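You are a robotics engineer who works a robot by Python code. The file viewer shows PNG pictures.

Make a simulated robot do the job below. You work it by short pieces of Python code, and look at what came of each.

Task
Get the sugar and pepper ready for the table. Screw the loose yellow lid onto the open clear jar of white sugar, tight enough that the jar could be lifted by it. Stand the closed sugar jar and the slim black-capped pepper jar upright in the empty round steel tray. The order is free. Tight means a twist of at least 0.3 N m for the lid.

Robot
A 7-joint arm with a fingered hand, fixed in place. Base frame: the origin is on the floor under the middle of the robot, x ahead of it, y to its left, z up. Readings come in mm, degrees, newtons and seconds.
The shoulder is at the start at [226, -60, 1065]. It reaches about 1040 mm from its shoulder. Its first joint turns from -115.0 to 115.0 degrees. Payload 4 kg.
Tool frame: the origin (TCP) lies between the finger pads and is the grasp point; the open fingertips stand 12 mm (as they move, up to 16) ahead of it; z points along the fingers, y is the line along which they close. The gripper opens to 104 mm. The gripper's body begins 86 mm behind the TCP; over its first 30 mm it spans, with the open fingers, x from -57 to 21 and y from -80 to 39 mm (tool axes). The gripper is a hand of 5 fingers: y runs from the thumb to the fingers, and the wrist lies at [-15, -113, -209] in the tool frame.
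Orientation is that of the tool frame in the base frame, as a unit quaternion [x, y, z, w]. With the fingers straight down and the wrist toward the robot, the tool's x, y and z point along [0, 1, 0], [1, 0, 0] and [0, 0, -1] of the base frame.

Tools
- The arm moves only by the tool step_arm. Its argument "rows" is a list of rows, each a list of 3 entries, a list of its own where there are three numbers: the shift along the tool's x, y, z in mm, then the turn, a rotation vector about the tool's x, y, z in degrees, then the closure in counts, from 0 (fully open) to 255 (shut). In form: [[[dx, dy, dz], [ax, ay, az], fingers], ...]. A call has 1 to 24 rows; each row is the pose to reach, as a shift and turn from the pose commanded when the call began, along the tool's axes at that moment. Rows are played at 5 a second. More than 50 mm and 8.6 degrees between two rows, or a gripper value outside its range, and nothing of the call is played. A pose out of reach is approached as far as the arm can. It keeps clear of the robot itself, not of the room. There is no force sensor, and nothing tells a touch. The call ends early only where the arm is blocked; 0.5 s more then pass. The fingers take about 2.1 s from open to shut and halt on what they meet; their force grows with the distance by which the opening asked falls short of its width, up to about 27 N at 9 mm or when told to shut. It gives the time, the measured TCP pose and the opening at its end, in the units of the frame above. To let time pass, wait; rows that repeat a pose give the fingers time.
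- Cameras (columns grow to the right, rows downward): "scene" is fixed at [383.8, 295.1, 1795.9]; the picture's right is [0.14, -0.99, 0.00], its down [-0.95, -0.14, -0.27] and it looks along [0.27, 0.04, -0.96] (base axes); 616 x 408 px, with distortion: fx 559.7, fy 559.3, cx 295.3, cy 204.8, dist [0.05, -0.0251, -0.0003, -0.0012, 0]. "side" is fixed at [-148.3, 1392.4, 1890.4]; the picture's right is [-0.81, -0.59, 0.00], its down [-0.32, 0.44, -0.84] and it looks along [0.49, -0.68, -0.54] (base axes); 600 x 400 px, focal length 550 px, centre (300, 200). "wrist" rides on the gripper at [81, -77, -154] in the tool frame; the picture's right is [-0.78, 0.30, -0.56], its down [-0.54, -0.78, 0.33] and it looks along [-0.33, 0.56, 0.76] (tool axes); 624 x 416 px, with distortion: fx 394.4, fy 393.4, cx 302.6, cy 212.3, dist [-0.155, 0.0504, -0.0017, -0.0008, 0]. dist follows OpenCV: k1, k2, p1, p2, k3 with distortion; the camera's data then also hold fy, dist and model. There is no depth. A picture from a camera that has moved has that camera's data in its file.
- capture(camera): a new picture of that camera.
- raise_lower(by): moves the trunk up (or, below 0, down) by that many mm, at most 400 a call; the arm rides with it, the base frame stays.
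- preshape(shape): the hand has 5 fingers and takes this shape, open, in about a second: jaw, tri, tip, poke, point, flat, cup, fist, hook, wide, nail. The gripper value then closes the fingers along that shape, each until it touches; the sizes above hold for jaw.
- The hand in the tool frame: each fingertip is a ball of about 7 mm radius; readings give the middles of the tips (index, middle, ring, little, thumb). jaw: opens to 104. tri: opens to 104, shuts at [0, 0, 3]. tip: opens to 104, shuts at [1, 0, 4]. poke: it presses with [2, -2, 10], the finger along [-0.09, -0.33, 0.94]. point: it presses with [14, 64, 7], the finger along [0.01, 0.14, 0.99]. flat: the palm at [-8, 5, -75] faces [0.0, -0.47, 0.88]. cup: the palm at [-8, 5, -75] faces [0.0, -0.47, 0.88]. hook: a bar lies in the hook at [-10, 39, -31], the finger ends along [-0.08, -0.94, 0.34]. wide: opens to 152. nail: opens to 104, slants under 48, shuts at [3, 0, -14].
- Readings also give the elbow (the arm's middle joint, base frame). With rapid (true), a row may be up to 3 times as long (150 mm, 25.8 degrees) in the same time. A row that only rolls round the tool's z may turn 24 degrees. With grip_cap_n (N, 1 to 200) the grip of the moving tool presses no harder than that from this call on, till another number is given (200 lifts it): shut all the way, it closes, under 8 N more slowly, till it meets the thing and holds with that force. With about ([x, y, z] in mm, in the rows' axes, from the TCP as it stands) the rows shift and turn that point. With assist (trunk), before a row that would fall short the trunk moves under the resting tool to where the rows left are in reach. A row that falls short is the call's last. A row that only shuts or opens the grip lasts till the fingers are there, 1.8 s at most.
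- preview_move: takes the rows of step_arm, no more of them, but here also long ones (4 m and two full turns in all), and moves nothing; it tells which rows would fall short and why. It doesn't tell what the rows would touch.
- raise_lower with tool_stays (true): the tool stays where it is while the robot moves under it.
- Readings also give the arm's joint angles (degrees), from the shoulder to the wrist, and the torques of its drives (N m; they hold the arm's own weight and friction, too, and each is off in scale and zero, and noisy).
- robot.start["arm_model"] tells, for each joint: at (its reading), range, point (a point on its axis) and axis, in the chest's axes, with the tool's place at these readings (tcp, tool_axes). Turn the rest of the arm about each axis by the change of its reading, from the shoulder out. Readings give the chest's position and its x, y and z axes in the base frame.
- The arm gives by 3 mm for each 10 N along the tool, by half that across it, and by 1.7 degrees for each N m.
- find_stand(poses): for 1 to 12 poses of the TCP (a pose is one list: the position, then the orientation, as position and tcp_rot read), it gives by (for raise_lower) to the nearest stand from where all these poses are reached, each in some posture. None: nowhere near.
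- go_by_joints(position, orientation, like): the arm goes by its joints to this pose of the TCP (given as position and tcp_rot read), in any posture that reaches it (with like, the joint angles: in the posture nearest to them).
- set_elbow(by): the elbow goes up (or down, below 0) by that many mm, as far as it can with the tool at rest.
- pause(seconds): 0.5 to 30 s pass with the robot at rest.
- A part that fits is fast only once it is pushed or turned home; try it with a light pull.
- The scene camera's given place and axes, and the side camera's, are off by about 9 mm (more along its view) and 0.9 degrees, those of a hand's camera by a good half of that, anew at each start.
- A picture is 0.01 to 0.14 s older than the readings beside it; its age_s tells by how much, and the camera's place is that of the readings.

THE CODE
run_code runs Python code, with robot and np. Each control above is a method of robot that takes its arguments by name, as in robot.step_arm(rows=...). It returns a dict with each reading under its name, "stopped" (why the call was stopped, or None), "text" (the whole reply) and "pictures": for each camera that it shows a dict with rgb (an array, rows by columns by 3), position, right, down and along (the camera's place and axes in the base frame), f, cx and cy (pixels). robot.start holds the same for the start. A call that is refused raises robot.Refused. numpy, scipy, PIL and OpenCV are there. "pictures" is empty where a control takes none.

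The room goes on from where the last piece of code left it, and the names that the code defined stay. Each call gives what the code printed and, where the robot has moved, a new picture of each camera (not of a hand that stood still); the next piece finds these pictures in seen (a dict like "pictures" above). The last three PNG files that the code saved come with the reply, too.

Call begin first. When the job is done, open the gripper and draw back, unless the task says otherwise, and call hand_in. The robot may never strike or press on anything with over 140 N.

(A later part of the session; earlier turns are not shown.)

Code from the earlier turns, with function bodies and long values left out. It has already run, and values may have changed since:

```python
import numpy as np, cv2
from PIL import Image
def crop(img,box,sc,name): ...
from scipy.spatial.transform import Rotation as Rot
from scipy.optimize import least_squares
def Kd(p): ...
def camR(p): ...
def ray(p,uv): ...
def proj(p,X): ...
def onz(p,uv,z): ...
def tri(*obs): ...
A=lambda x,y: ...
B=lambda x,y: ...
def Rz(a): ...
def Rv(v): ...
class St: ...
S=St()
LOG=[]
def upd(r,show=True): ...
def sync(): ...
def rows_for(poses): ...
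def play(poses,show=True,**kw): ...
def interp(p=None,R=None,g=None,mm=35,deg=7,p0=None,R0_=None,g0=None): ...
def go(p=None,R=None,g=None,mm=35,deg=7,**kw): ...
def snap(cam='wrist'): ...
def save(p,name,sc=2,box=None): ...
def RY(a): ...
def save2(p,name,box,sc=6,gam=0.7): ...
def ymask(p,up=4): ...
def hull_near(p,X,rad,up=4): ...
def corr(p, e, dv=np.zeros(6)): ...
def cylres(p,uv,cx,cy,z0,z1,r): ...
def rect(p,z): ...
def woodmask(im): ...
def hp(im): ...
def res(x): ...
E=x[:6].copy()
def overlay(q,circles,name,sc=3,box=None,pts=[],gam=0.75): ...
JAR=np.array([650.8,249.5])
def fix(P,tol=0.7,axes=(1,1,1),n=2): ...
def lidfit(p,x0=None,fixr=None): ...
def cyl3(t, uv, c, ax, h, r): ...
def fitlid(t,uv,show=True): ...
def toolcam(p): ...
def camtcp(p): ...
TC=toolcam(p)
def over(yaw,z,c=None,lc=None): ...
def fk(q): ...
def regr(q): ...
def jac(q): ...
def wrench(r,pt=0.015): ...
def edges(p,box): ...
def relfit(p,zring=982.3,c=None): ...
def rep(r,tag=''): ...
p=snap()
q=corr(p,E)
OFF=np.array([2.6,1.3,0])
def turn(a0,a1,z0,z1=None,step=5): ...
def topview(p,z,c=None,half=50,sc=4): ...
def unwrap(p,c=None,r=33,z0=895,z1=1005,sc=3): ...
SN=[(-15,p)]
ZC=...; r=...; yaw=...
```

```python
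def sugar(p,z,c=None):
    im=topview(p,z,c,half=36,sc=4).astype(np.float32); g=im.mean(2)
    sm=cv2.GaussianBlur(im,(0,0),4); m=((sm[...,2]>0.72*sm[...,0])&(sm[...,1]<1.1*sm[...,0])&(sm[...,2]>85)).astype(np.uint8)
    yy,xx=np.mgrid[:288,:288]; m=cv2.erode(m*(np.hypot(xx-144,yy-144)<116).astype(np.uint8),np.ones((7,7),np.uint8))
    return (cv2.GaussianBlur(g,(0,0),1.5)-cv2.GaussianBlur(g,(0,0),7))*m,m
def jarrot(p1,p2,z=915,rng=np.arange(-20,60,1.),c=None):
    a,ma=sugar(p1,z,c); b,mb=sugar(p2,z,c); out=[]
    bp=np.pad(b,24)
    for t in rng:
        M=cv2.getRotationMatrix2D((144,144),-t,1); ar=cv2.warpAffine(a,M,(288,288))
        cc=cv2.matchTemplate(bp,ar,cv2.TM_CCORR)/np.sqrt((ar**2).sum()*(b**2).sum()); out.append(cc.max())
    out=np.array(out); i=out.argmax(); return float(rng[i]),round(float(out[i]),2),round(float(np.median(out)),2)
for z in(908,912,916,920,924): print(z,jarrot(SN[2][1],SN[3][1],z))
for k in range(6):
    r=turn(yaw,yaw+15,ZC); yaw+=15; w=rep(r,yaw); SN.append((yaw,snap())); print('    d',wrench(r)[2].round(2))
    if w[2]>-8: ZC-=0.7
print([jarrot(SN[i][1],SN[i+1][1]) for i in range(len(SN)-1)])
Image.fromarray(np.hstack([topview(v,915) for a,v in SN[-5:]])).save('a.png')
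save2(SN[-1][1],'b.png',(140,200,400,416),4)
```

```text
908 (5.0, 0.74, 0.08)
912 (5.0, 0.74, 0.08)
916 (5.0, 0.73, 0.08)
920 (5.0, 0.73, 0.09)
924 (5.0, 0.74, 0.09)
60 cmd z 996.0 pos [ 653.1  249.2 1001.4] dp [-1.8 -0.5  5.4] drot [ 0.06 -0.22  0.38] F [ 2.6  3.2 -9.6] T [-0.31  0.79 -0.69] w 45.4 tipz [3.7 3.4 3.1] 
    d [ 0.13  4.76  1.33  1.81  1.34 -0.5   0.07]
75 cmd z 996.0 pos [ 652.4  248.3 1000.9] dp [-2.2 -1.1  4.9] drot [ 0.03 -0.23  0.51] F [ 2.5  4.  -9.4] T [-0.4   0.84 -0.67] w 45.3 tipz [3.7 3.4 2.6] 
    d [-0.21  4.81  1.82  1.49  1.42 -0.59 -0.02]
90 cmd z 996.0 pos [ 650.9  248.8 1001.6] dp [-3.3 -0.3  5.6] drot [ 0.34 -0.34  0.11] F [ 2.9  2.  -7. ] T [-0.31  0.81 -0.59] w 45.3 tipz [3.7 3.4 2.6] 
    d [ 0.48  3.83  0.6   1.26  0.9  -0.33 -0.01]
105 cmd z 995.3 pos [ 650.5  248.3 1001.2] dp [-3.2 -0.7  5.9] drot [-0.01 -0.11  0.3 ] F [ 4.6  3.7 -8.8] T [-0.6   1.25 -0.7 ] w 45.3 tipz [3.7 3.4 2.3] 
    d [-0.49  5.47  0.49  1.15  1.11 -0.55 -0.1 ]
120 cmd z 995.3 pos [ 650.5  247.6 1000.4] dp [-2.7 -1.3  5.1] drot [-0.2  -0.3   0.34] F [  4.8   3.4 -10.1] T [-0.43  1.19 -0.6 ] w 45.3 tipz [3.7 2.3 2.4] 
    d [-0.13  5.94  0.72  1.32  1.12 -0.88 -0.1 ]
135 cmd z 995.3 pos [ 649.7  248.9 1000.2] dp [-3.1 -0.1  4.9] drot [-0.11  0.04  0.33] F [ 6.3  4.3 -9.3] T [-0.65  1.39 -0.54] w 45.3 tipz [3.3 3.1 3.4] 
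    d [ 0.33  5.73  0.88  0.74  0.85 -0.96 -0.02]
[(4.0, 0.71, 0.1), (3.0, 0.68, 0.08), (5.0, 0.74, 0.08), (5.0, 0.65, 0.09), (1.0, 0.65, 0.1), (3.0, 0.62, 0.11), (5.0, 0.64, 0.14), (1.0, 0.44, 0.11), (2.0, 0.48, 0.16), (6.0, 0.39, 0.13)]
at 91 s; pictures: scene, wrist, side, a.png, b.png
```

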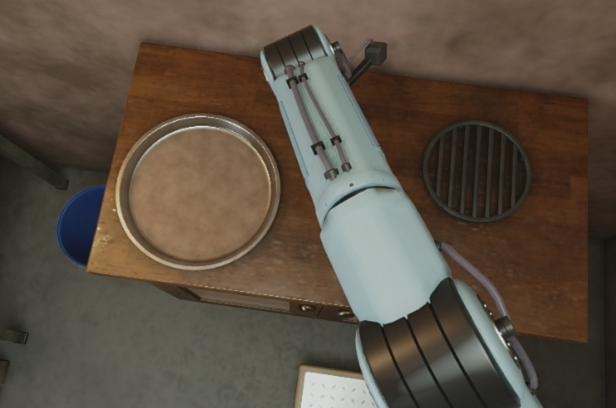

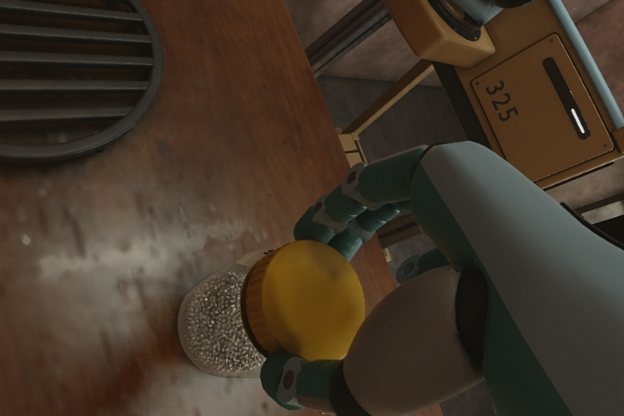

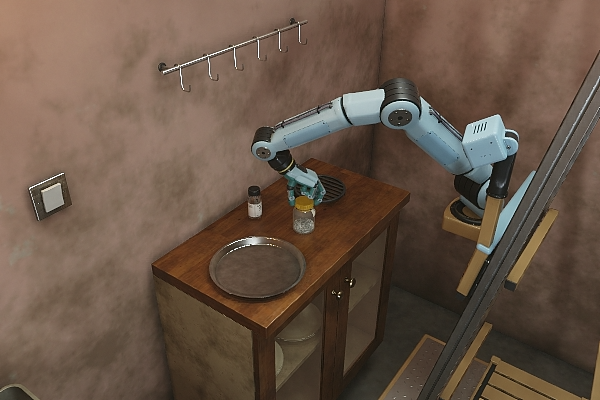

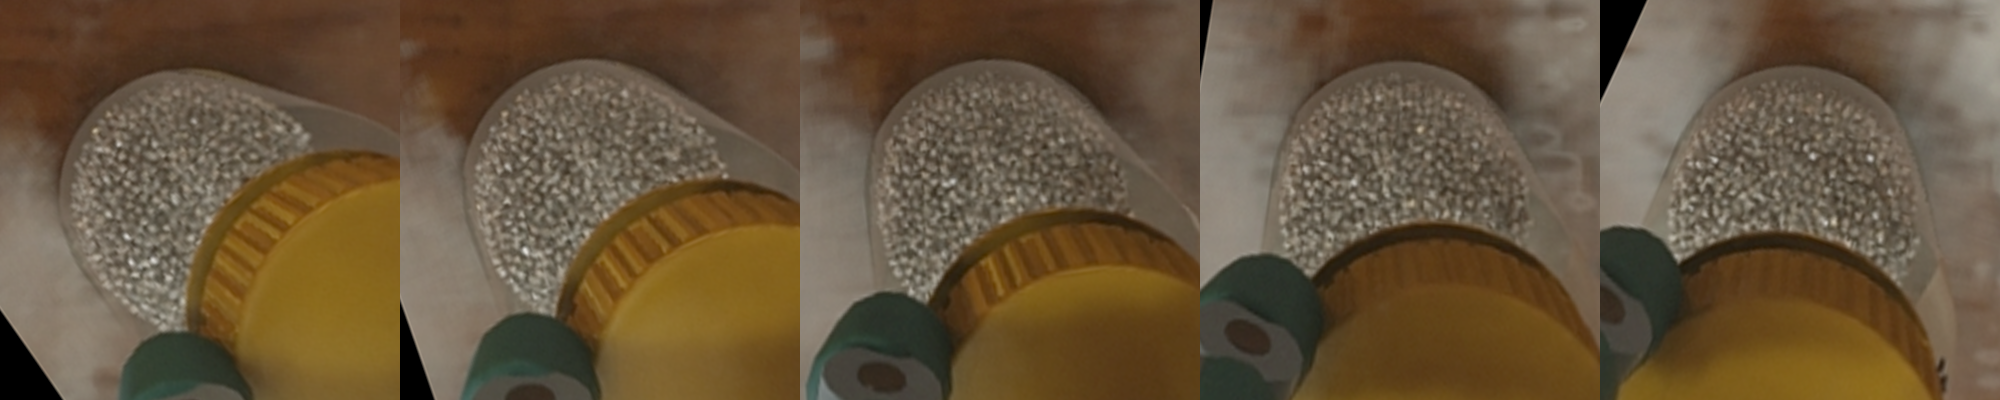

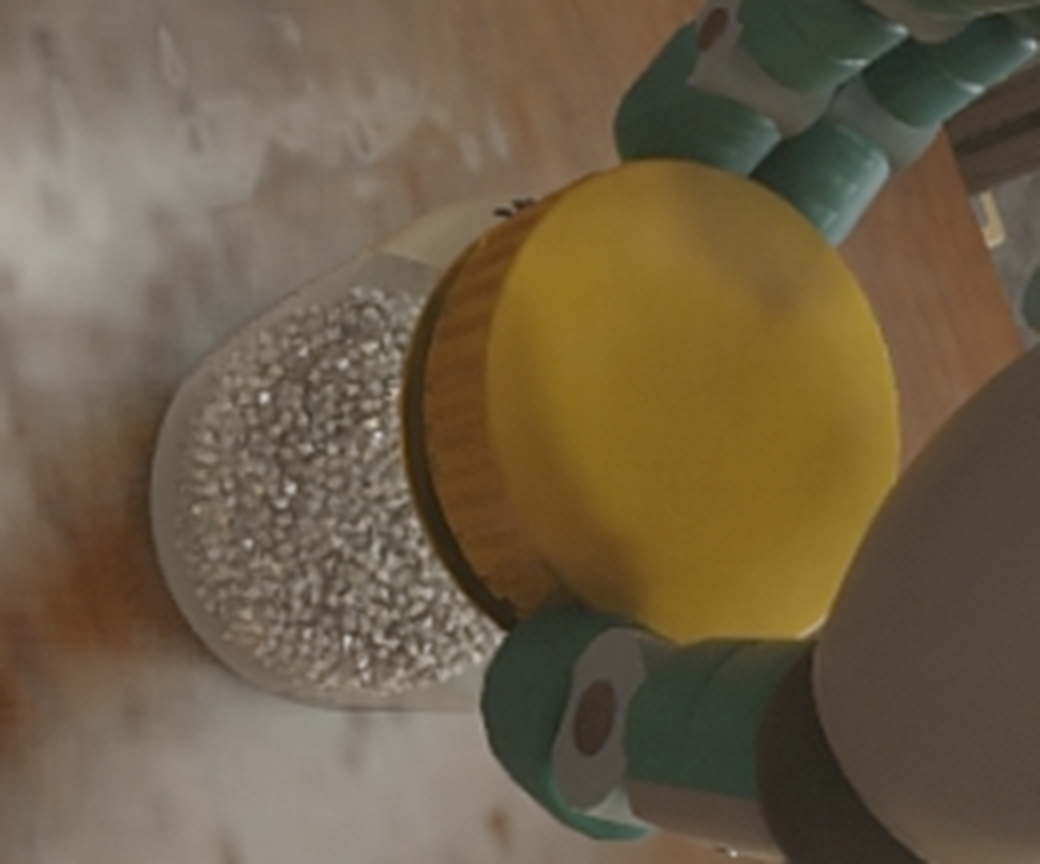

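```python
r=go(S.p+[-1,-0.5,3.5],show=False); rep(r)
r=go(g=55,show=False); rep(r)
def jarfit(p,ztop=999.5,show=True):
    q=corr(p,E); uv=hull_near(q,np.r_[JAR,ztop-8],42); uv=uv[~((uv[:,0]>345)&(uv[:,1]>305))&(uv[:,1]<350)]
    f=least_squares(lambda x:np.r_[cylres(q,uv,x[0],x[1],982,x[2],28.9)/.3,(x[2]-ztop)/3],np.r_[JAR,ztop],loss='soft_l1')
    tcp,R=camtcp(p)
    if show: print('lid fit',f.x,round(f.cost,1),len(uv),'camtcp',tcp,'read',p['tcp'],'in tool',R.T@(f.x-tcp))
    return f.x
pa=snap(); jarfit(pa)
ZF=S.p[2]
r=turn(135,90,ZF,ZF+3,step=7.5); pb=snap(); jarfit(pb)
r=turn(90,45,ZF+3,step=7.5); pb=snap(); jarfit(pb)
r=turn(45,-15,ZF+3,ZF,step=7.5); rep(r); pc=snap(); jarfit(pc)
save2(pa,'a.png',(140,200,400,416),4);save2(pc,'b.png',(140,200,400,416),4)
```

```text
cmd z 998.8 pos [ 648.4  248.1 1000.7] dp [-3.4 -0.4  1.9] drot [0.   0.   0.33] F [-0.5  0.2 -3.2] T [ 0.1   0.   -0.13] w 45.3 tipz [3.3 4.5 3.4] 
 cmd z 998.8 pos [650.1 249.2 999.2] dp [-1.7  0.7  0.4] drot [-0.06  0.15  0.33] F [-0.4 -1.1  0.5] T [ 0.23 -0.19 -0.02] w 80.9 tipz [4.7 3.6 2.3] 
lid fit [635.47 251.28 990.28] 55.7 89 camtcp [647.86 248.85 999.24] read [650.1 249.2 999.2] in tool [-10.52   6.98   8.96]
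lid fit [634.66 238.63 971.22] 25.8 41 camtcp [ 651.11  248.81 1002.94] read [ 651.3  248.8 1003.8] in tool [-16.4   10.2   31.74]
lid fit [646.01 250.45 997.24] 42.5 47 camtcp [ 651.43  249.61 1004.52] read [ 651.9  250.3 1004.3] in tool [-3.25 -4.43  7.27]
 cmd z 998.8 pos [ 653.4  251.8 1000. ] dp [-1.4 -0.2  1.2] drot [-0.39 -0.13 -0.21] F [ 0.4 -2.   3.1] T [0.24 1.35 0.43] w 80.9 tipz [4.7 3.6 2.3] 
lid fit [ 646.28  250.1  1001.79] 25.8 116 camtcp [ 650.68  250.37 1000.62] read [ 653.4  251.8 1000. ] in tool [ 0.87 -4.32 -1.17]
at 99 s; pictures: scene, wrist, side, a.png, b.png
```

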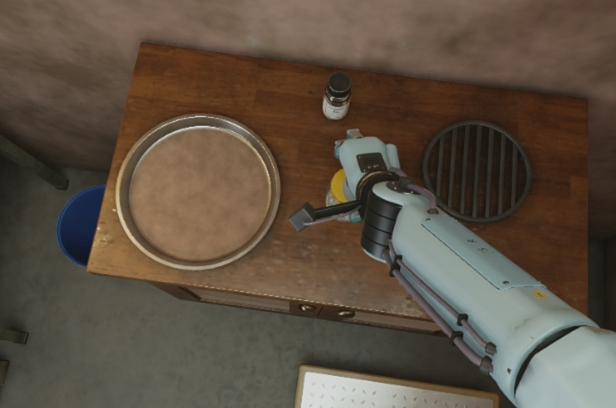

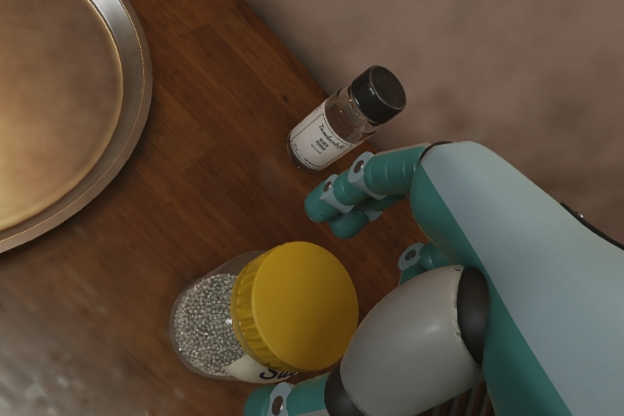

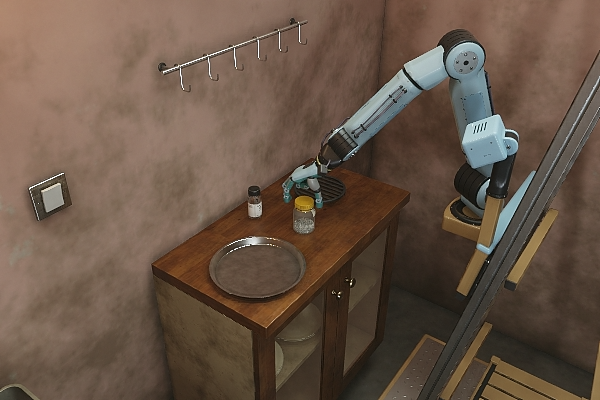

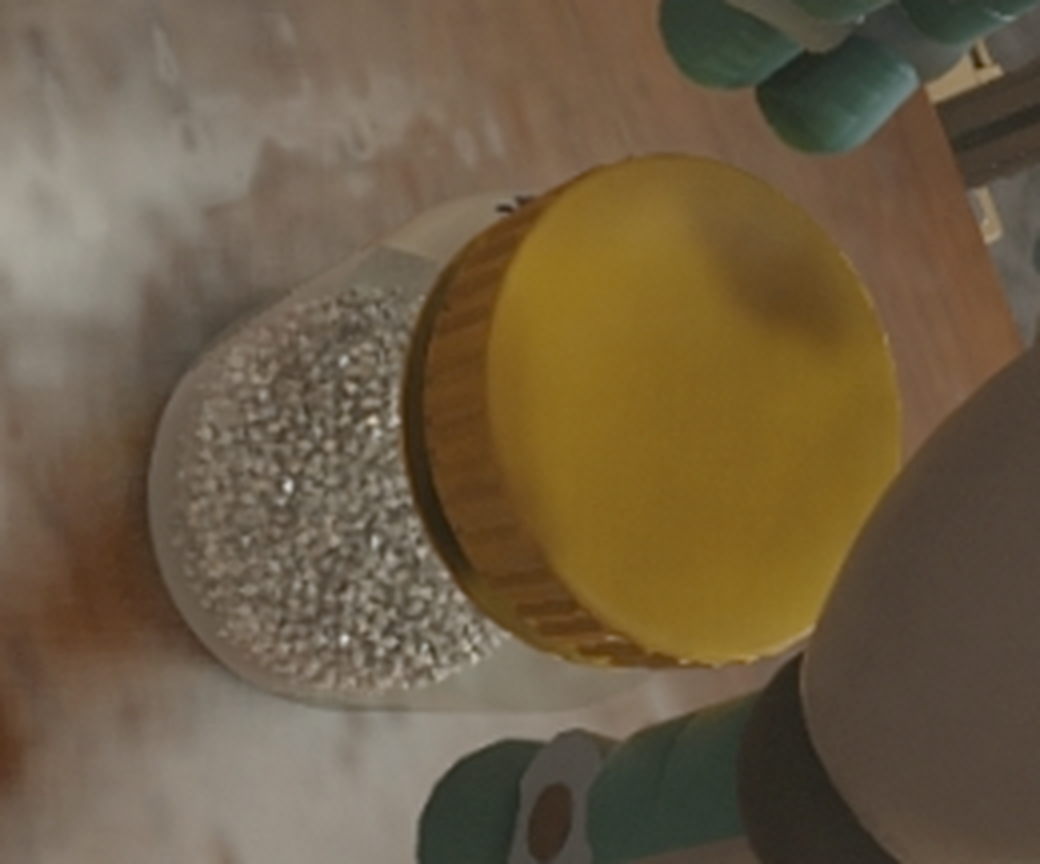

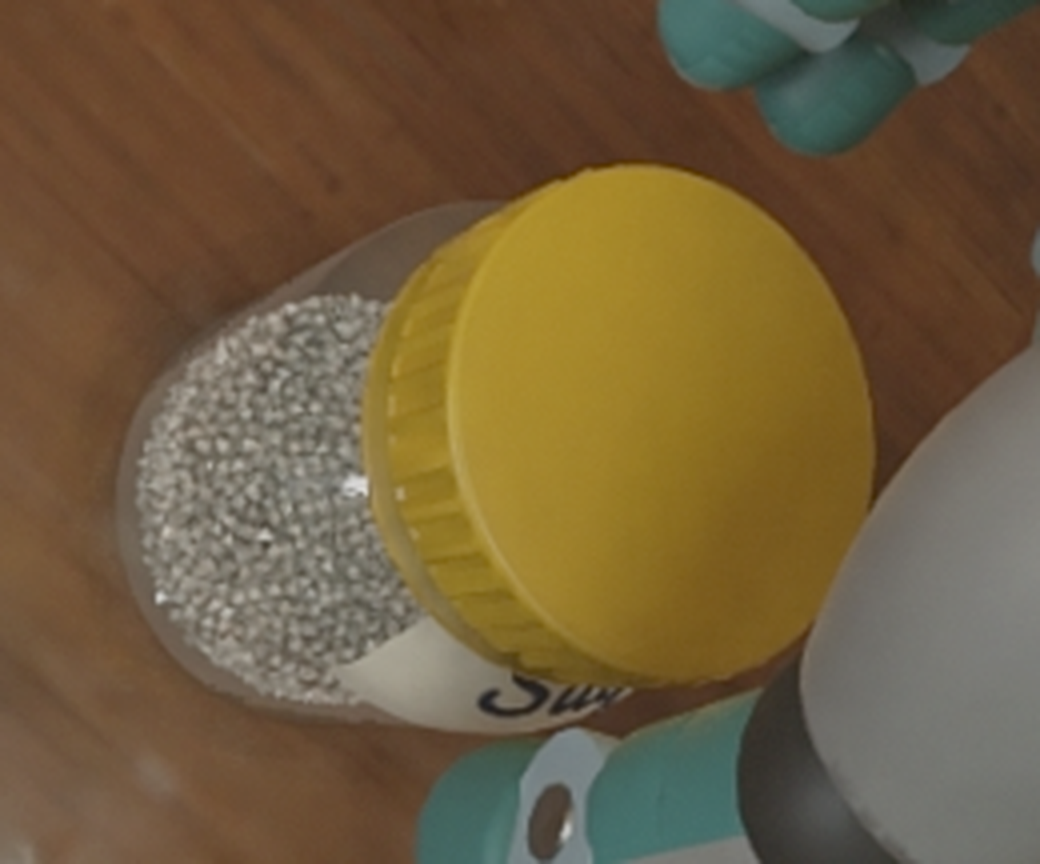

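```python
JAR=np.array([647.0,250.2]); OFF=np.array([3.2,1.4,0])
r=go(over(-15,1000)+OFF,show=False); rep(r); jarfit(snap())
r=go(g=95,show=False); r=go(g=255,grip_cap_n=200,show=False); rep(r); print(r['fingertips'])
r=go(S.p+[0,0,-4],show=False); rep(r)
r=go(S.p+[0,0,-3],show=False); rep(r); ZC=S.p[2]
yaw=-15; SN=[(yaw,snap())]
for k in range(5):
    r=turn(yaw,yaw+15,ZC); yaw+=15; w=rep(r,yaw); SN.append((yaw,snap())); jr=jarrot(SN[-2][1],SN[-1][1]); print('    d',wrench(r)[2].round(2),'jar',jr)
    if jr[0]>11: break
save2(SN[-1][1],'b.png',(140,200,400,416),4)
```

```text
cmd z 1000.0 pos [ 649.1  251.4 1000.4] dp [-2.5 -1.4  0.4] drot [-0.32 -0.04 -0.21] F [-1.9 -1.9  1.4] T [ 0.33 -0.52  0.03] w 80.9 tipz [4.7 3.6 2.3] 
lid fit [ 646.61  250.37 1000.82] 25.8 127 camtcp [648.62 250.95 999.7 ] read [ 649.1  251.4 1000.4] in tool [-0.06 -2.1  -1.12]
 cmd z 1000.0 pos [ 649.1  251.4 1000.3] dp [-2.5 -1.4  0.3] drot [-0.32 -0.04 -0.21] F [-0.3 -2.   0.2] T [ 0.57 -0.76  0.07] w 47.5 tipz [4.7 3.5 3.1] 
[[7.9, 31.8, 4.7], [-9.1, 33.6, 3.5], [-25.2, -6.4, -58.8], [-36.0, -8.3, -65.4], [1.1, -32.5, 3.1]]
 cmd z 996.0 pos [649.2 251.8 999.8] dp [-2.4 -1.   3.8] drot [-0.14 -0.18 -0.3 ] F [ 2.3  0.7 -7.2] T [-0.25  0.42 -0.06] w 44.1 tipz [4.7 4.4 3.1] 
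 cmd z 993.0 pos [649.3 251.8 999.3] dp [-2.3 -1.   6.3] drot [-0.05 -0.25 -0.3 ] F [  6.7   3.2 -16. ] T [-0.7   0.69 -0.23] w 44.5 tipz [3.8 4.4 3.1] 
0 cmd z 993.0 pos [ 649.1  251.9 1000.1] dp [-2.8 -0.5  7.1] drot [ 0.08 -0.41  0.16] F [  2.1   1.5 -10.8] T [-0.39  1.01 -0.2 ] w 44.3 tipz [3.8 4.4 2.6] 
    d [-0.75  5.79  0.22  3.78  0.64  0.15 -0.11] jar (1.0, 0.56, 0.13)
15 cmd z 993.0 pos [650.3 253.3 998.5] dp [-1.7  1.4  5.5] drot [-0.04 -0.32  0.37] F [  4.5   1.8 -10.6] T [-0.59  1.51 -0.56] w 44.3 tipz [3.8 4.4 3.1] 
    d [ 0.43  5.91 -0.35  3.18  0.94  0.27 -0.09] jar (1.0, 0.58, 0.11)
30 cmd z 993.0 pos [651.2 251.7 998.5] dp [-0.9  0.3  5.5] drot [ 0.15 -0.71  0.26] F [ 0.9  3.  -9.8] T [-0.65  1.26 -0.76] w 44.3 tipz [3.8 4.4 3.3] 
    d [-0.87  5.41  1.22  3.21  1.43  0.16 -0.12] jar (4.0, 0.63, 0.08)
45 cmd z 993.0 pos [650.9 250.5 999. ] dp [-1.1 -0.5  6. ] drot [-0.04 -0.51  0.18] F [ 2.2  3.2 -8.3] T [-0.43  1.41 -0.81] w 44.3 tipz [3.8 4.4 3.3] 
    d [-0.01  4.47  1.23  2.12  1.5  -0.03 -0.1 ] jar (4.0, 0.66, 0.09)
60 cmd z 993.0 pos [650.3 249.1 999.4] dp [-1.4 -1.4  6.4] drot [-0.33 -0.09  0.02] F [ 2.2  2.6 -8.1] T [-0.35  0.96 -0.71] w 44.2 tipz [3.8 4.4 3.3] 
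    d [ 0.28  4.16  1.15  1.78  1.28 -0.17 -0.02] jar (4.0, 0.62, 0.1)
at 110 s; pictures: scene, wrist, side, b.png
```

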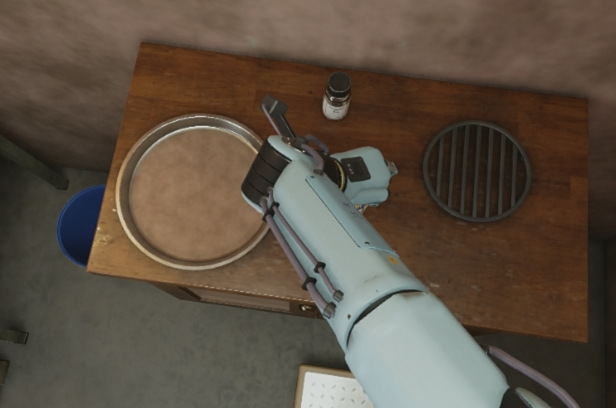

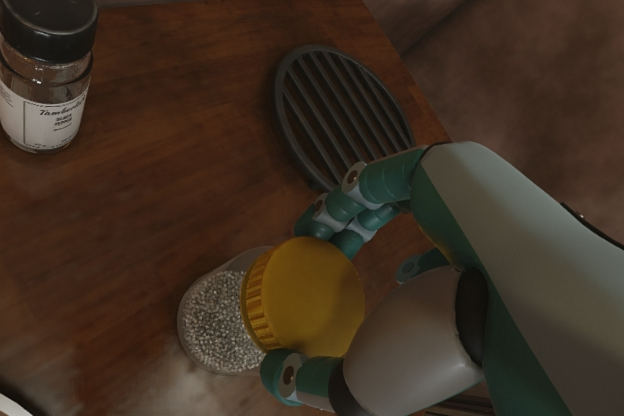

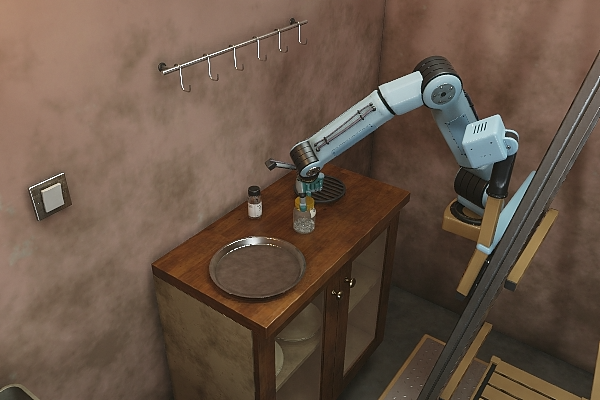

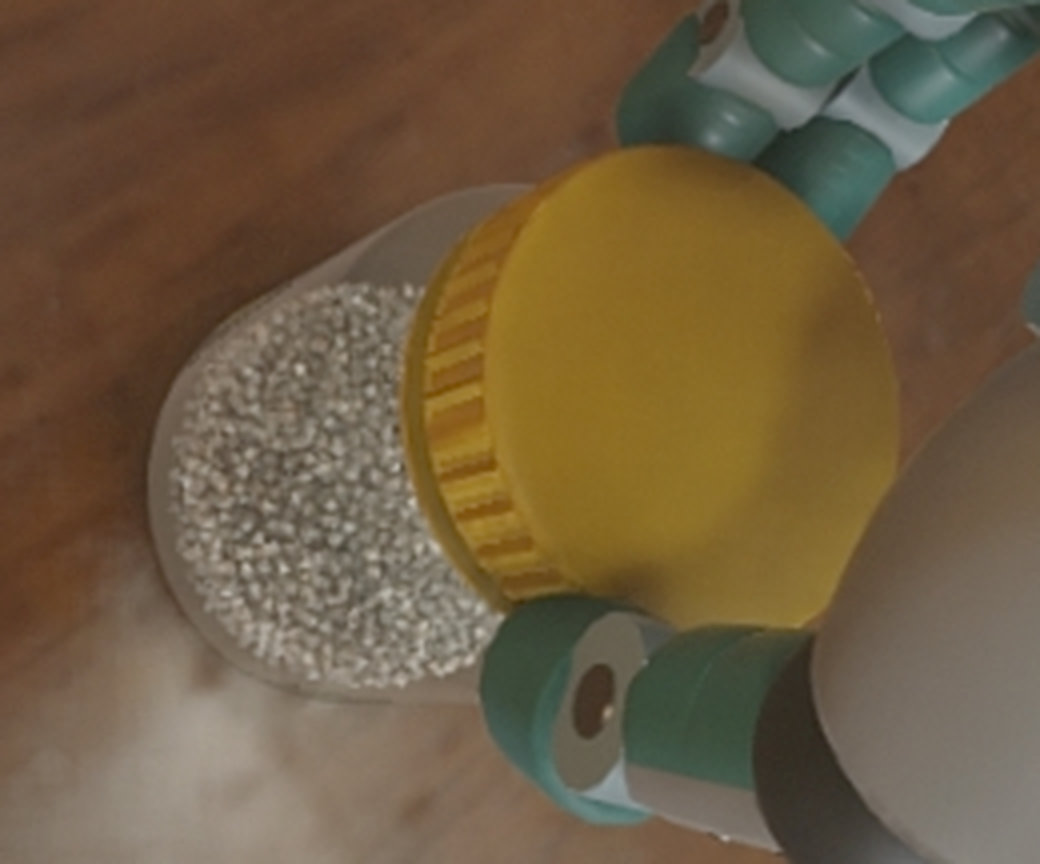

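```python
for l in LOG[-8:]:
    q=l['joint angles']; J=jac(q); P,Ax,Rs,tcp=fk(q)
    print('q',q,'fk',(tcp*1e3+l['chest position']).round(0),l['position'])
    print('  d   ',wrench(l)[2]); print('  Fz10',J@[0,0,-10,0,0,0]); print('  Fx  ',J@[3,0,0,0,0,0],' Fy',J@[0,3,0,0,0,0]); print('  Tz  ',J@[0,0,0,0,0,-.3])
print(S.last['text'])
```

```text
q [-57.8, 14.3, -19.6, 125.5, -56.1, 12.7, 77.5] fk [ 649.  250. 1001.] [649.1, 251.4, 1000.3]
  d    [ 0.32 -0.87 -0.91 -0.23 -0.1  -0.07  0.1 ]
  Fz10 [ 0.    4.88  0.47  3.85  0.15  0.35 -0.09]
  Fx   [ 0.93 -0.1  -0.94 -1.04 -0.13  0.07  0.01]  Fy [-1.27 -0.16  1.25 -0.95  0.11 -0.7   0.11]
  Tz   [ 0.3   0.   -0.29  0.02  0.23  0.18  0.24]
q [-58.6, 14.4, -20.5, 125.6, -57.2, 12.1, 78.8] fk [ 649.  251. 1001.] [649.2, 251.8, 999.8]
  d    [-0.03  3.9  -0.33  2.24  0.13  0.37 -0.08]
  Fz10 [ 0.    4.87  0.49  3.86  0.14  0.34 -0.09]
  Fx   [ 0.94 -0.1  -0.95 -1.03 -0.13  0.09  0.01]  Fy [-1.27 -0.16  1.25 -0.96  0.1  -0.69  0.11]
  Tz   [ 0.3   0.   -0.29  0.03  0.23  0.18  0.24]
q [-59.0, 14.5, -21.0, 125.7, -57.8, 11.9, 79.5] fk [ 649.  250. 1001.] [649.3, 251.8, 999.3]
  d    [ 0.45  8.41 -0.41  3.77  0.15  0.67 -0.15]
  Fz10 [ 0.    4.85  0.5   3.86  0.14  0.32 -0.09]
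  Fx   [ 0.94 -0.1  -0.95 -1.03 -0.12  0.09  0.01]  Fy [-1.27 -0.17  1.25 -0.96  0.1  -0.69  0.11]
  Tz   [ 0.3   0.   -0.29  0.03  0.23  0.18  0.24]
q [-65.3, 16.4, -24.5, 123.6, -55.6, 21.8, 92.3] fk [ 649.  251. 1000.] [649.1, 251.9, 1000.1]
  d    [-0.75  5.79  0.22  3.78  0.64  0.15 -0.11]
  Fz10 [ 0.    4.61  0.72  3.73  0.34  0.08 -0.09]
  Fx   [ 0.94 -0.08 -0.95 -0.96 -0.2   0.05  0.04]  Fy [-1.27 -0.18  1.24 -1.04  0.09 -0.71  0.11]
  Tz   [ 0.3   0.   -0.29  0.04  0.22  0.18  0.24]
q [-67.6, 18.9, -24.7, 119.9, -49.0, 32.5, 99.8] fk [ 650.  251. 1000.] [650.3, 253.3, 998.5]
  d    [ 0.43  5.91 -0.35  3.18  0.94  0.27 -0.09]
  Fz10 [ 0.    4.5   0.88  3.54  0.54 -0.08 -0.09]
  Fx   [ 0.94 -0.07 -0.94 -0.91 -0.28 -0.05  0.06]  Fy [-1.27 -0.18  1.23 -1.08  0.1  -0.71  0.09]
  Tz   [ 0.3   0.   -0.28  0.04  0.22  0.18  0.24]
q [-69.1, 21.9, -25.3, 115.6, -42.1, 42.4, 107.4] fk [ 651.  249. 1000.] [651.2, 251.7, 998.5]
  d    [-0.87  5.41  1.22  3.21  1.43  0.16 -0.12]
  Fz10 [ 0.    4.42  1.06  3.33  0.7  -0.21 -0.09]
  Fx   [ 0.93 -0.07 -0.93 -0.86 -0.35 -0.15  0.08]  Fy [-1.27 -0.18  1.21 -1.1   0.13 -0.69  0.07]
  Tz   [ 0.3   0.   -0.28  0.05  0.21  0.17  0.24]
q [-69.5, 25.1, -25.8, 110.6, -34.7, 52.1, 113.8] fk [ 650.  249. 1000.] [650.9, 250.5, 999.0]
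  d    [-0.01  4.47  1.23  2.12  1.5  -0.03 -0.1 ]
  Fz10 [ 0.    4.39  1.22  3.11  0.81 -0.34 -0.09]
  Fx   [ 0.93 -0.07 -0.92 -0.83 -0.41 -0.26  0.1 ]  Fy [-1.27 -0.18  1.18 -1.1   0.18 -0.65  0.05]
  Tz   [ 0.3   0.   -0.27  0.06  0.2   0.17  0.24]
q [-68.9, 28.8, -26.5, 104.8, -27.0, 61.8, 119.7] fk [ 649.  248. 1000.] [650.3, 249.1, 999.4]
  d    [ 0.28  4.16  1.15  1.78  1.28 -0.17 -0.02]
  Fz10 [ 0.    4.41  1.36  2.88  0.89 -0.46 -0.09]
  Fx   [ 0.93 -0.07 -0.9  -0.8  -0.45 -0.36  0.11]  Fy [-1.27 -0.18  1.15 -1.08  0.26 -0.6   0.02]
  Tz   [ 0.3   0.   -0.26  0.06  0.19  0.16  0.24]
t: 109.7
position: [650.3, 249.1, 999.4]
tcp_rot: [0.966, 0.259, 0.0, 0.003]
gripper_width: 44.2
shape: tri
fingertips: [[8.0, 31.1, 3.8], [-9.2, 31.6, 4.4], [-25.2, -3.9, -66.3], [-37.1, -5.6, -70.0], [0.7, -31.9, 3.3]]
joint angles: [-68.9, 28.8, -26.5, 104.8, -27.0, 61.8, 119.7]
joint torques: [-0.49, -19.19, -2.26, -5.71, 0.46, 0.34, -0.19]
elbow: [328.1, 153.6, 1421.3]
joints allow a turn about the tool's z of: [120.0, -90.0]
trunk travel left (down, up): [-600.0, 310.0]
chest position: [226.9, -0.5, 1064.7]
chest axes: [[1.0, 0.0, -0.0006], [0.0, 1.0, -0.0004], [0.0006, 0.0004, 1.0]]
at 110 s; pictures: none, as the robot has not moved
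```

```python
ZC-=3
def twist(r):
    w,_,d=wrench(r); return round(float((d[6]-0.009*w[2])/0.8),2)
for k in range(5):
    r=turn(yaw,yaw+15,ZC); yaw+=15; w=rep(r,yaw); SN.append((yaw,snap())); jr=jarrot(SN[-2][1],SN[-1][1]); print('    d',wrench(r)[2].round(2),'jar',jr,'twist',twist(r))
    if jr[0]>11: break
save2(SN[-1][1],'b.png',(140,200,400,416),4)
```

```text
75 cmd z 990.0 pos [648.5 249.  997.7] dp [-2.9 -1.2  7.7] drot [-0.2  -0.26  0.63] F [  4.1   3.1 -14.5] T [-0.43  1.63 -1.09] w 44.2 tipz [3.6 4.1 3.3] 
    d [ 0.37  7.59  1.29  3.29  2.12 -0.38 -0.14] jar (1.0, 0.54, 0.1) twist -0.01
90 cmd z 990.0 pos [648.2 248.9 997.5] dp [-2.8 -1.   7.5] drot [-0.34 -0.34 -0.  ] F [  3.3   4.4 -14.2] T [-0.56  1.59 -1.12] w 44.2 tipz [3.6 4.1 2.6] 
    d [ 0.05  7.56  2.34  2.93  2.28 -0.41 -0.15] jar (1.0, 0.42, 0.12) twist -0.03
105 cmd z 990.0 pos [648.9 248.3 997. ] dp [-1.6 -1.5  7. ] drot [-0.34  0.04  0.18] F [  3.5   4.6 -16.6] T [-0.73  1.5  -0.92] w 44.1 tipz [3.6 3.9 3.6] 
    d [-0.33  8.98  2.72  3.27  2.14 -0.74 -0.18] jar (1.0, 0.34, 0.13) twist -0.04
120 cmd z 990.0 pos [647.5 248.8 997.3] dp [-2.5 -0.9  7.3] drot [-0.06 -0.22 -0.02] F [  5.    7.4 -14.8] T [-0.46  1.62 -0.87] w 44.2 tipz [3.6 2.9 3.1] 
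    d [-0.88  7.84  3.23  1.53  2.4  -1.28 -0.24] jar (2.0, 0.51, 0.13) twist -0.13
135 cmd z 990.0 pos [647.9 247.1 995.7] dp [-1.7 -2.7  5.7] drot [-0.17  0.19  0.08] F [  1.3   5.9 -14.1] T [-0.47  0.95 -0.55] w 44.4 tipz [3.6 2.9 2.6] 
    d [-1.45  7.33  3.6   2.17  1.98 -1.02 -0.07] jar (2.0, 0.43, 0.12) twist 0.07
at 115 s; pictures: scene, wrist, side, b.png
```

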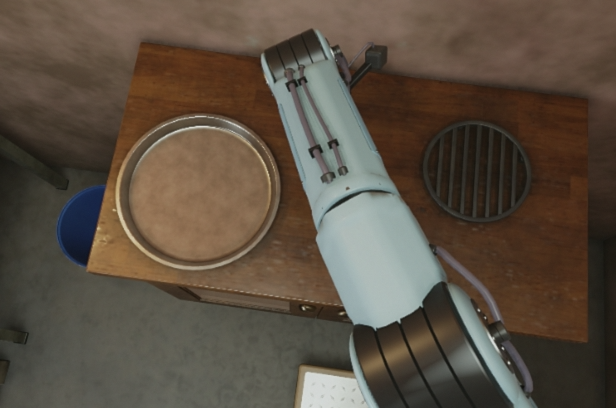

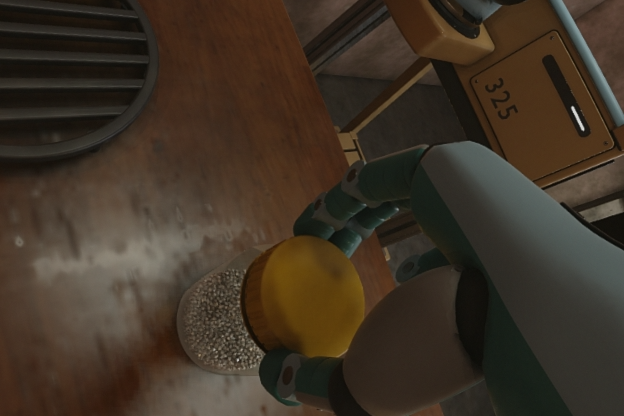

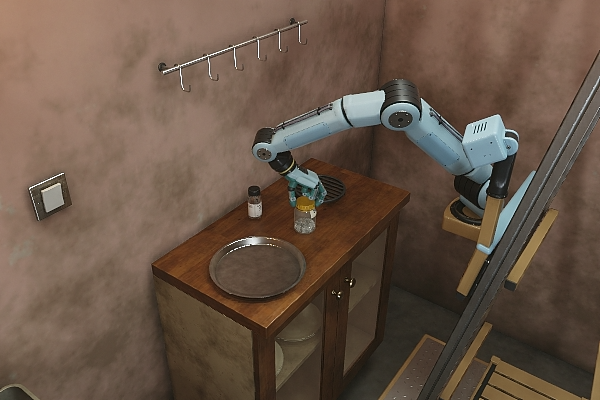

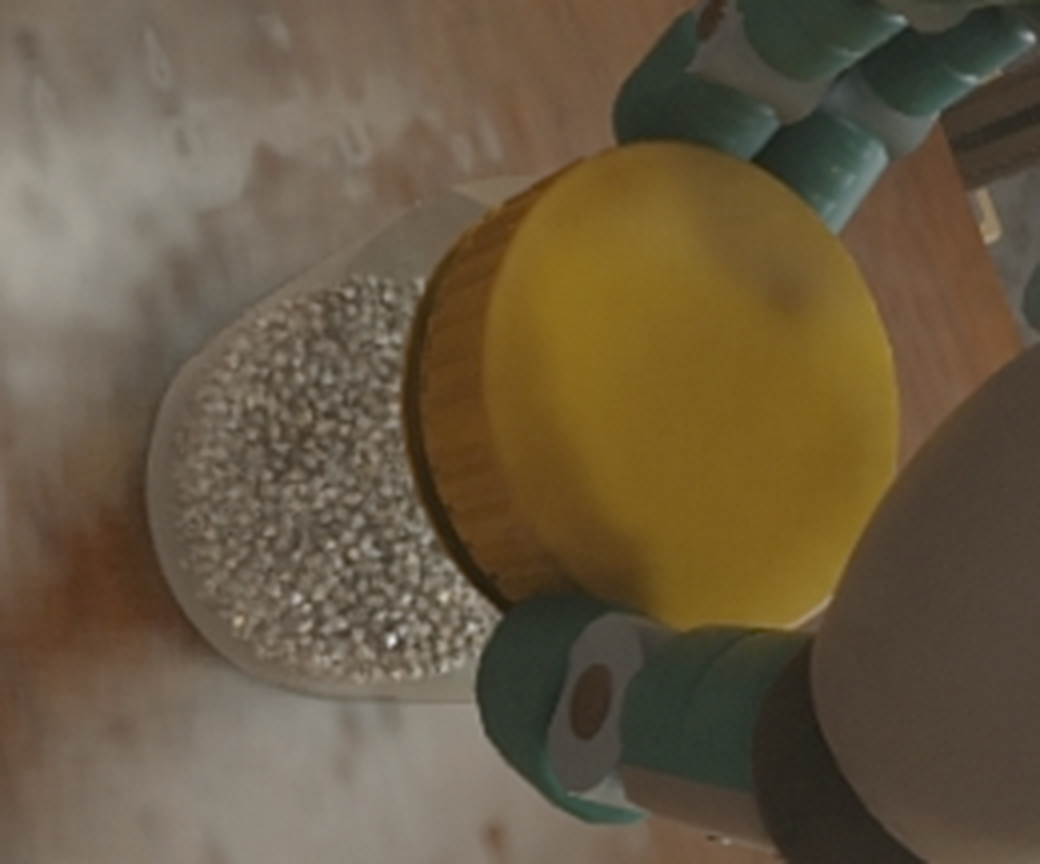

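```python
r=go(S.p+[0,0,5.5],mm=3,show=False); rep(r)
r=go(g=55,show=False); rep(r)
ZF=S.p[2]
r=turn(135,90,ZF,ZF+5,step=7.5); r=turn(90,-15,ZF+5,998.5,step=7.5); rep(r); pc=snap(); jarfit(pc)
save2(pc,'b.png',(140,200,400,416),4)
```

```text
cmd z 995.5 pos [646.2 249.4 997.7] dp [-3.4 -0.4  2.2] drot [-0.27  0.24  0.08] F [-0.4  1.9 -2.7] T [ 0.    0.03 -0.1 ] w 44.3 tipz [3.6 3.6 2.6] 
 cmd z 995.5 pos [646.5 249.5 996.5] dp [-3.1 -0.3  1. ] drot [-0.17  0.19  0.08] F [ 0.7 -0.4  0.9] T [ 0.11  0.05 -0.1 ] w 81.6 tipz [3.3 3.8 2.7] 
 cmd z 998.5 pos [ 647.8  251.7 1000.1] dp [-3.8 -1.1  1.6] drot [-0.16 -0.02 -0.21] F [0.8 0.5 0.2] T [-0.07  0.01 -0.01] w 81.6 tipz [3.3 3.3 2.7] 
lid fit [645.03 250.51 999.68] 30.8 133 camtcp [647.72 252.35 999.49] read [ 647.8  251.7 1000.1] in tool [-1.09 -3.08 -0.18]
at 123 s; pictures: scene, wrist, side, b.png
```

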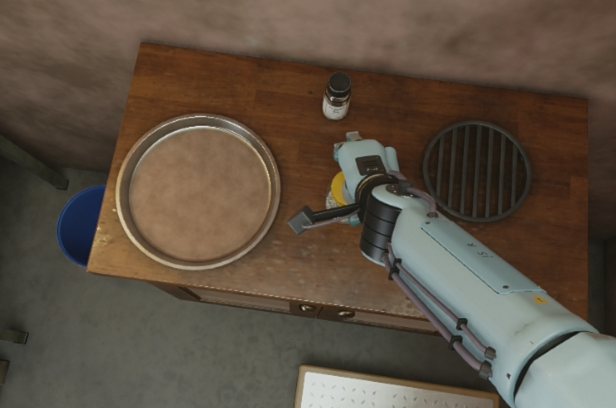

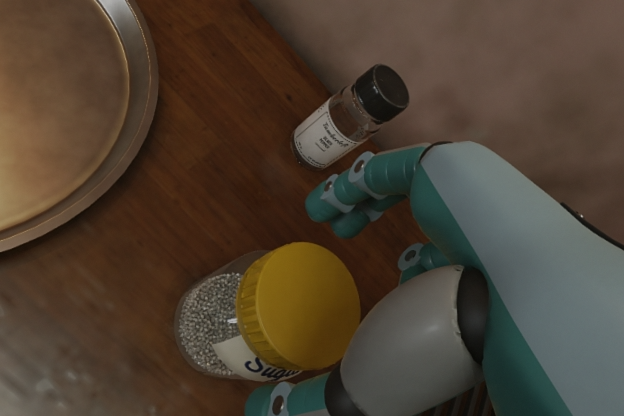

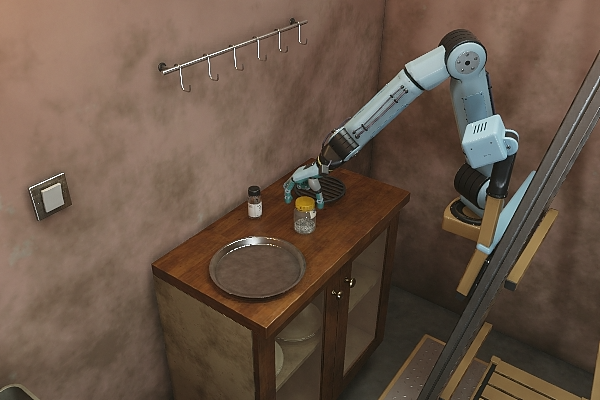

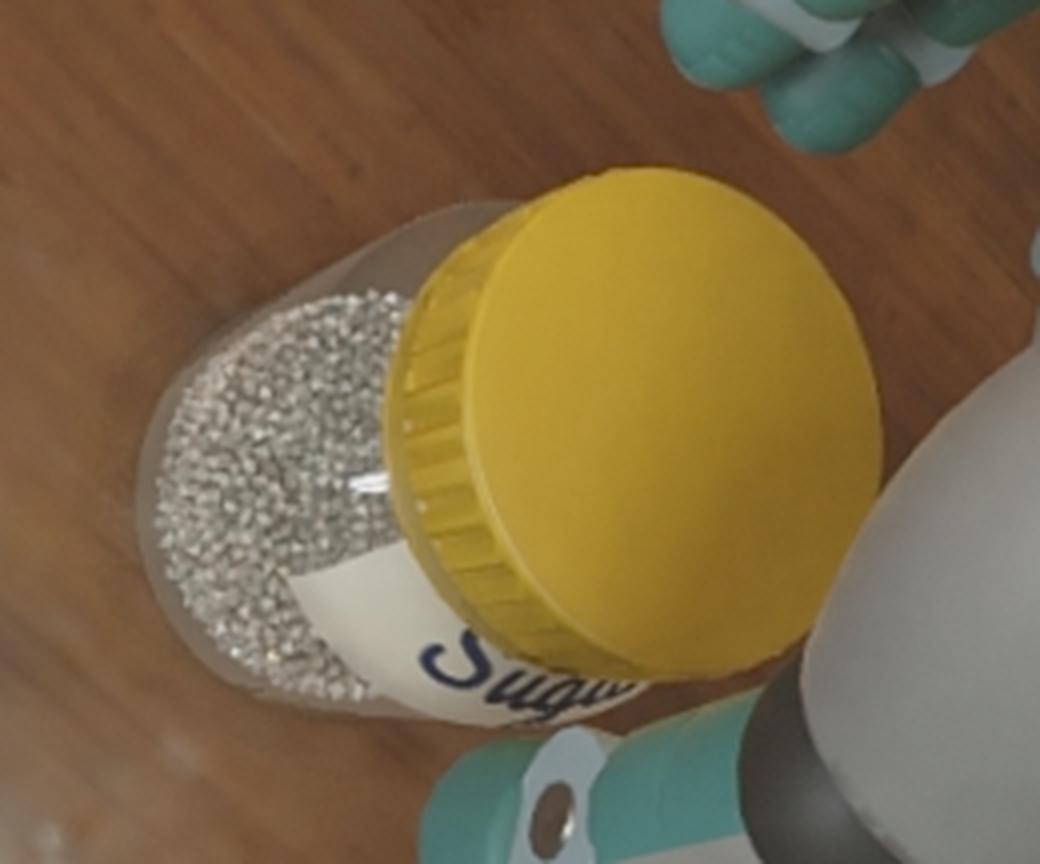

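```python
JAR=np.array([645.5,250.2]); OFF=np.array([3.4,1.2,0])
r=go(over(-15,998.5)+OFF,show=False); rep(r)
r=go(g=95,show=False); r=go(g=255,show=False); rep(r)
r=go(S.p+[0,0,-6],mm=3,show=False); rep(r)
r=go(S.p+[0,0,-5],mm=3,show=False); rep(r); ZC=S.p[2]
yaw=-15; SN=[(yaw,snap())]
for k in range(12):
    r=turn(yaw,yaw+10,ZC,step=3.4); yaw+=10; w=rep(r,yaw); SN.append((yaw,snap())); jr=jarrot(SN[-2][1],SN[-1][1],rng=np.arange(-10,20,.5)); print('    d',wrench(r)[2].round(2),'jar',jr,'twist',twist(r))
    if jr[0]>6 or twist(r)>0.5: break
save2(SN[0][1],'a.png',(140,200,400,416),4);save2(SN[-1][1],'b.png',(140,200,400,416),4)
```

```text
cmd z 998.5 pos [ 648.2  252.7 1000.6] dp [-2.1  0.1  2.1] drot [-0.16 -0.02 -0.21] F [-1.3 -1.4  1.2] T [ 0.26 -0.5  -0.07] w 81.6 tipz [3.3 3.3 2.7] 
 cmd z 998.5 pos [ 648.1  252.8 1000.6] dp [-2.2  0.2  2.1] drot [-0.25  0.05 -0.37] F [-0.9 -1.2  0.8] T [ 0.37 -0.53  0.  ] w 42.4 tipz [4.1 3.2 3.3] 
 cmd z 992.5 pos [646.4 252.1 997.8] dp [-3.9 -0.5  5.3] drot [-0.07 -0.09 -0.3 ] F [ 5.6  4.6 -9.1] T [-0.91  2.08 -0.05] w 43.6 tipz [3.7 3.9 3. ] 
 cmd z 987.5 pos [646.8 252.1 996.1] dp [-3.5 -0.5  8.6] drot [ 0.02 -0.16 -0.37] F [  6.4   3.8 -20. ] T [-0.54  1.12 -0.09] w 43.7 tipz [3.  2.9 3. ] 
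-5 cmd z 987.5 pos [647.  251.9 996.8] dp [-3.5 -0.4  9.3] drot [ 0.5  -0.3   0.27] F [  5.2   1.5 -19.2] T [-0.62  1.27 -0.43] w 43.7 tipz [3.3 2.4 3.1] 
    d [ 0.71  9.84 -0.22  6.37  0.75  0.8  -0.06] jar (3.5, 0.43, 0.26) twist 0.14
5 cmd z 987.5 pos [647.9 251.7 996.7] dp [-2.8 -0.3  9.2] drot [-0.09 -0.24  0.22] F [  5.5   4.6 -16.5] T [-0.94  2.7  -0.68] w 43.7 tipz [3.3 2.4 3.3] 
    d [-0.07  9.06  1.2   5.21  1.46  0.14 -0.1 ] jar (8.5, 0.6, 0.2) twist 0.06
at 130 s; pictures: scene, wrist, side, a.png, b.png
```

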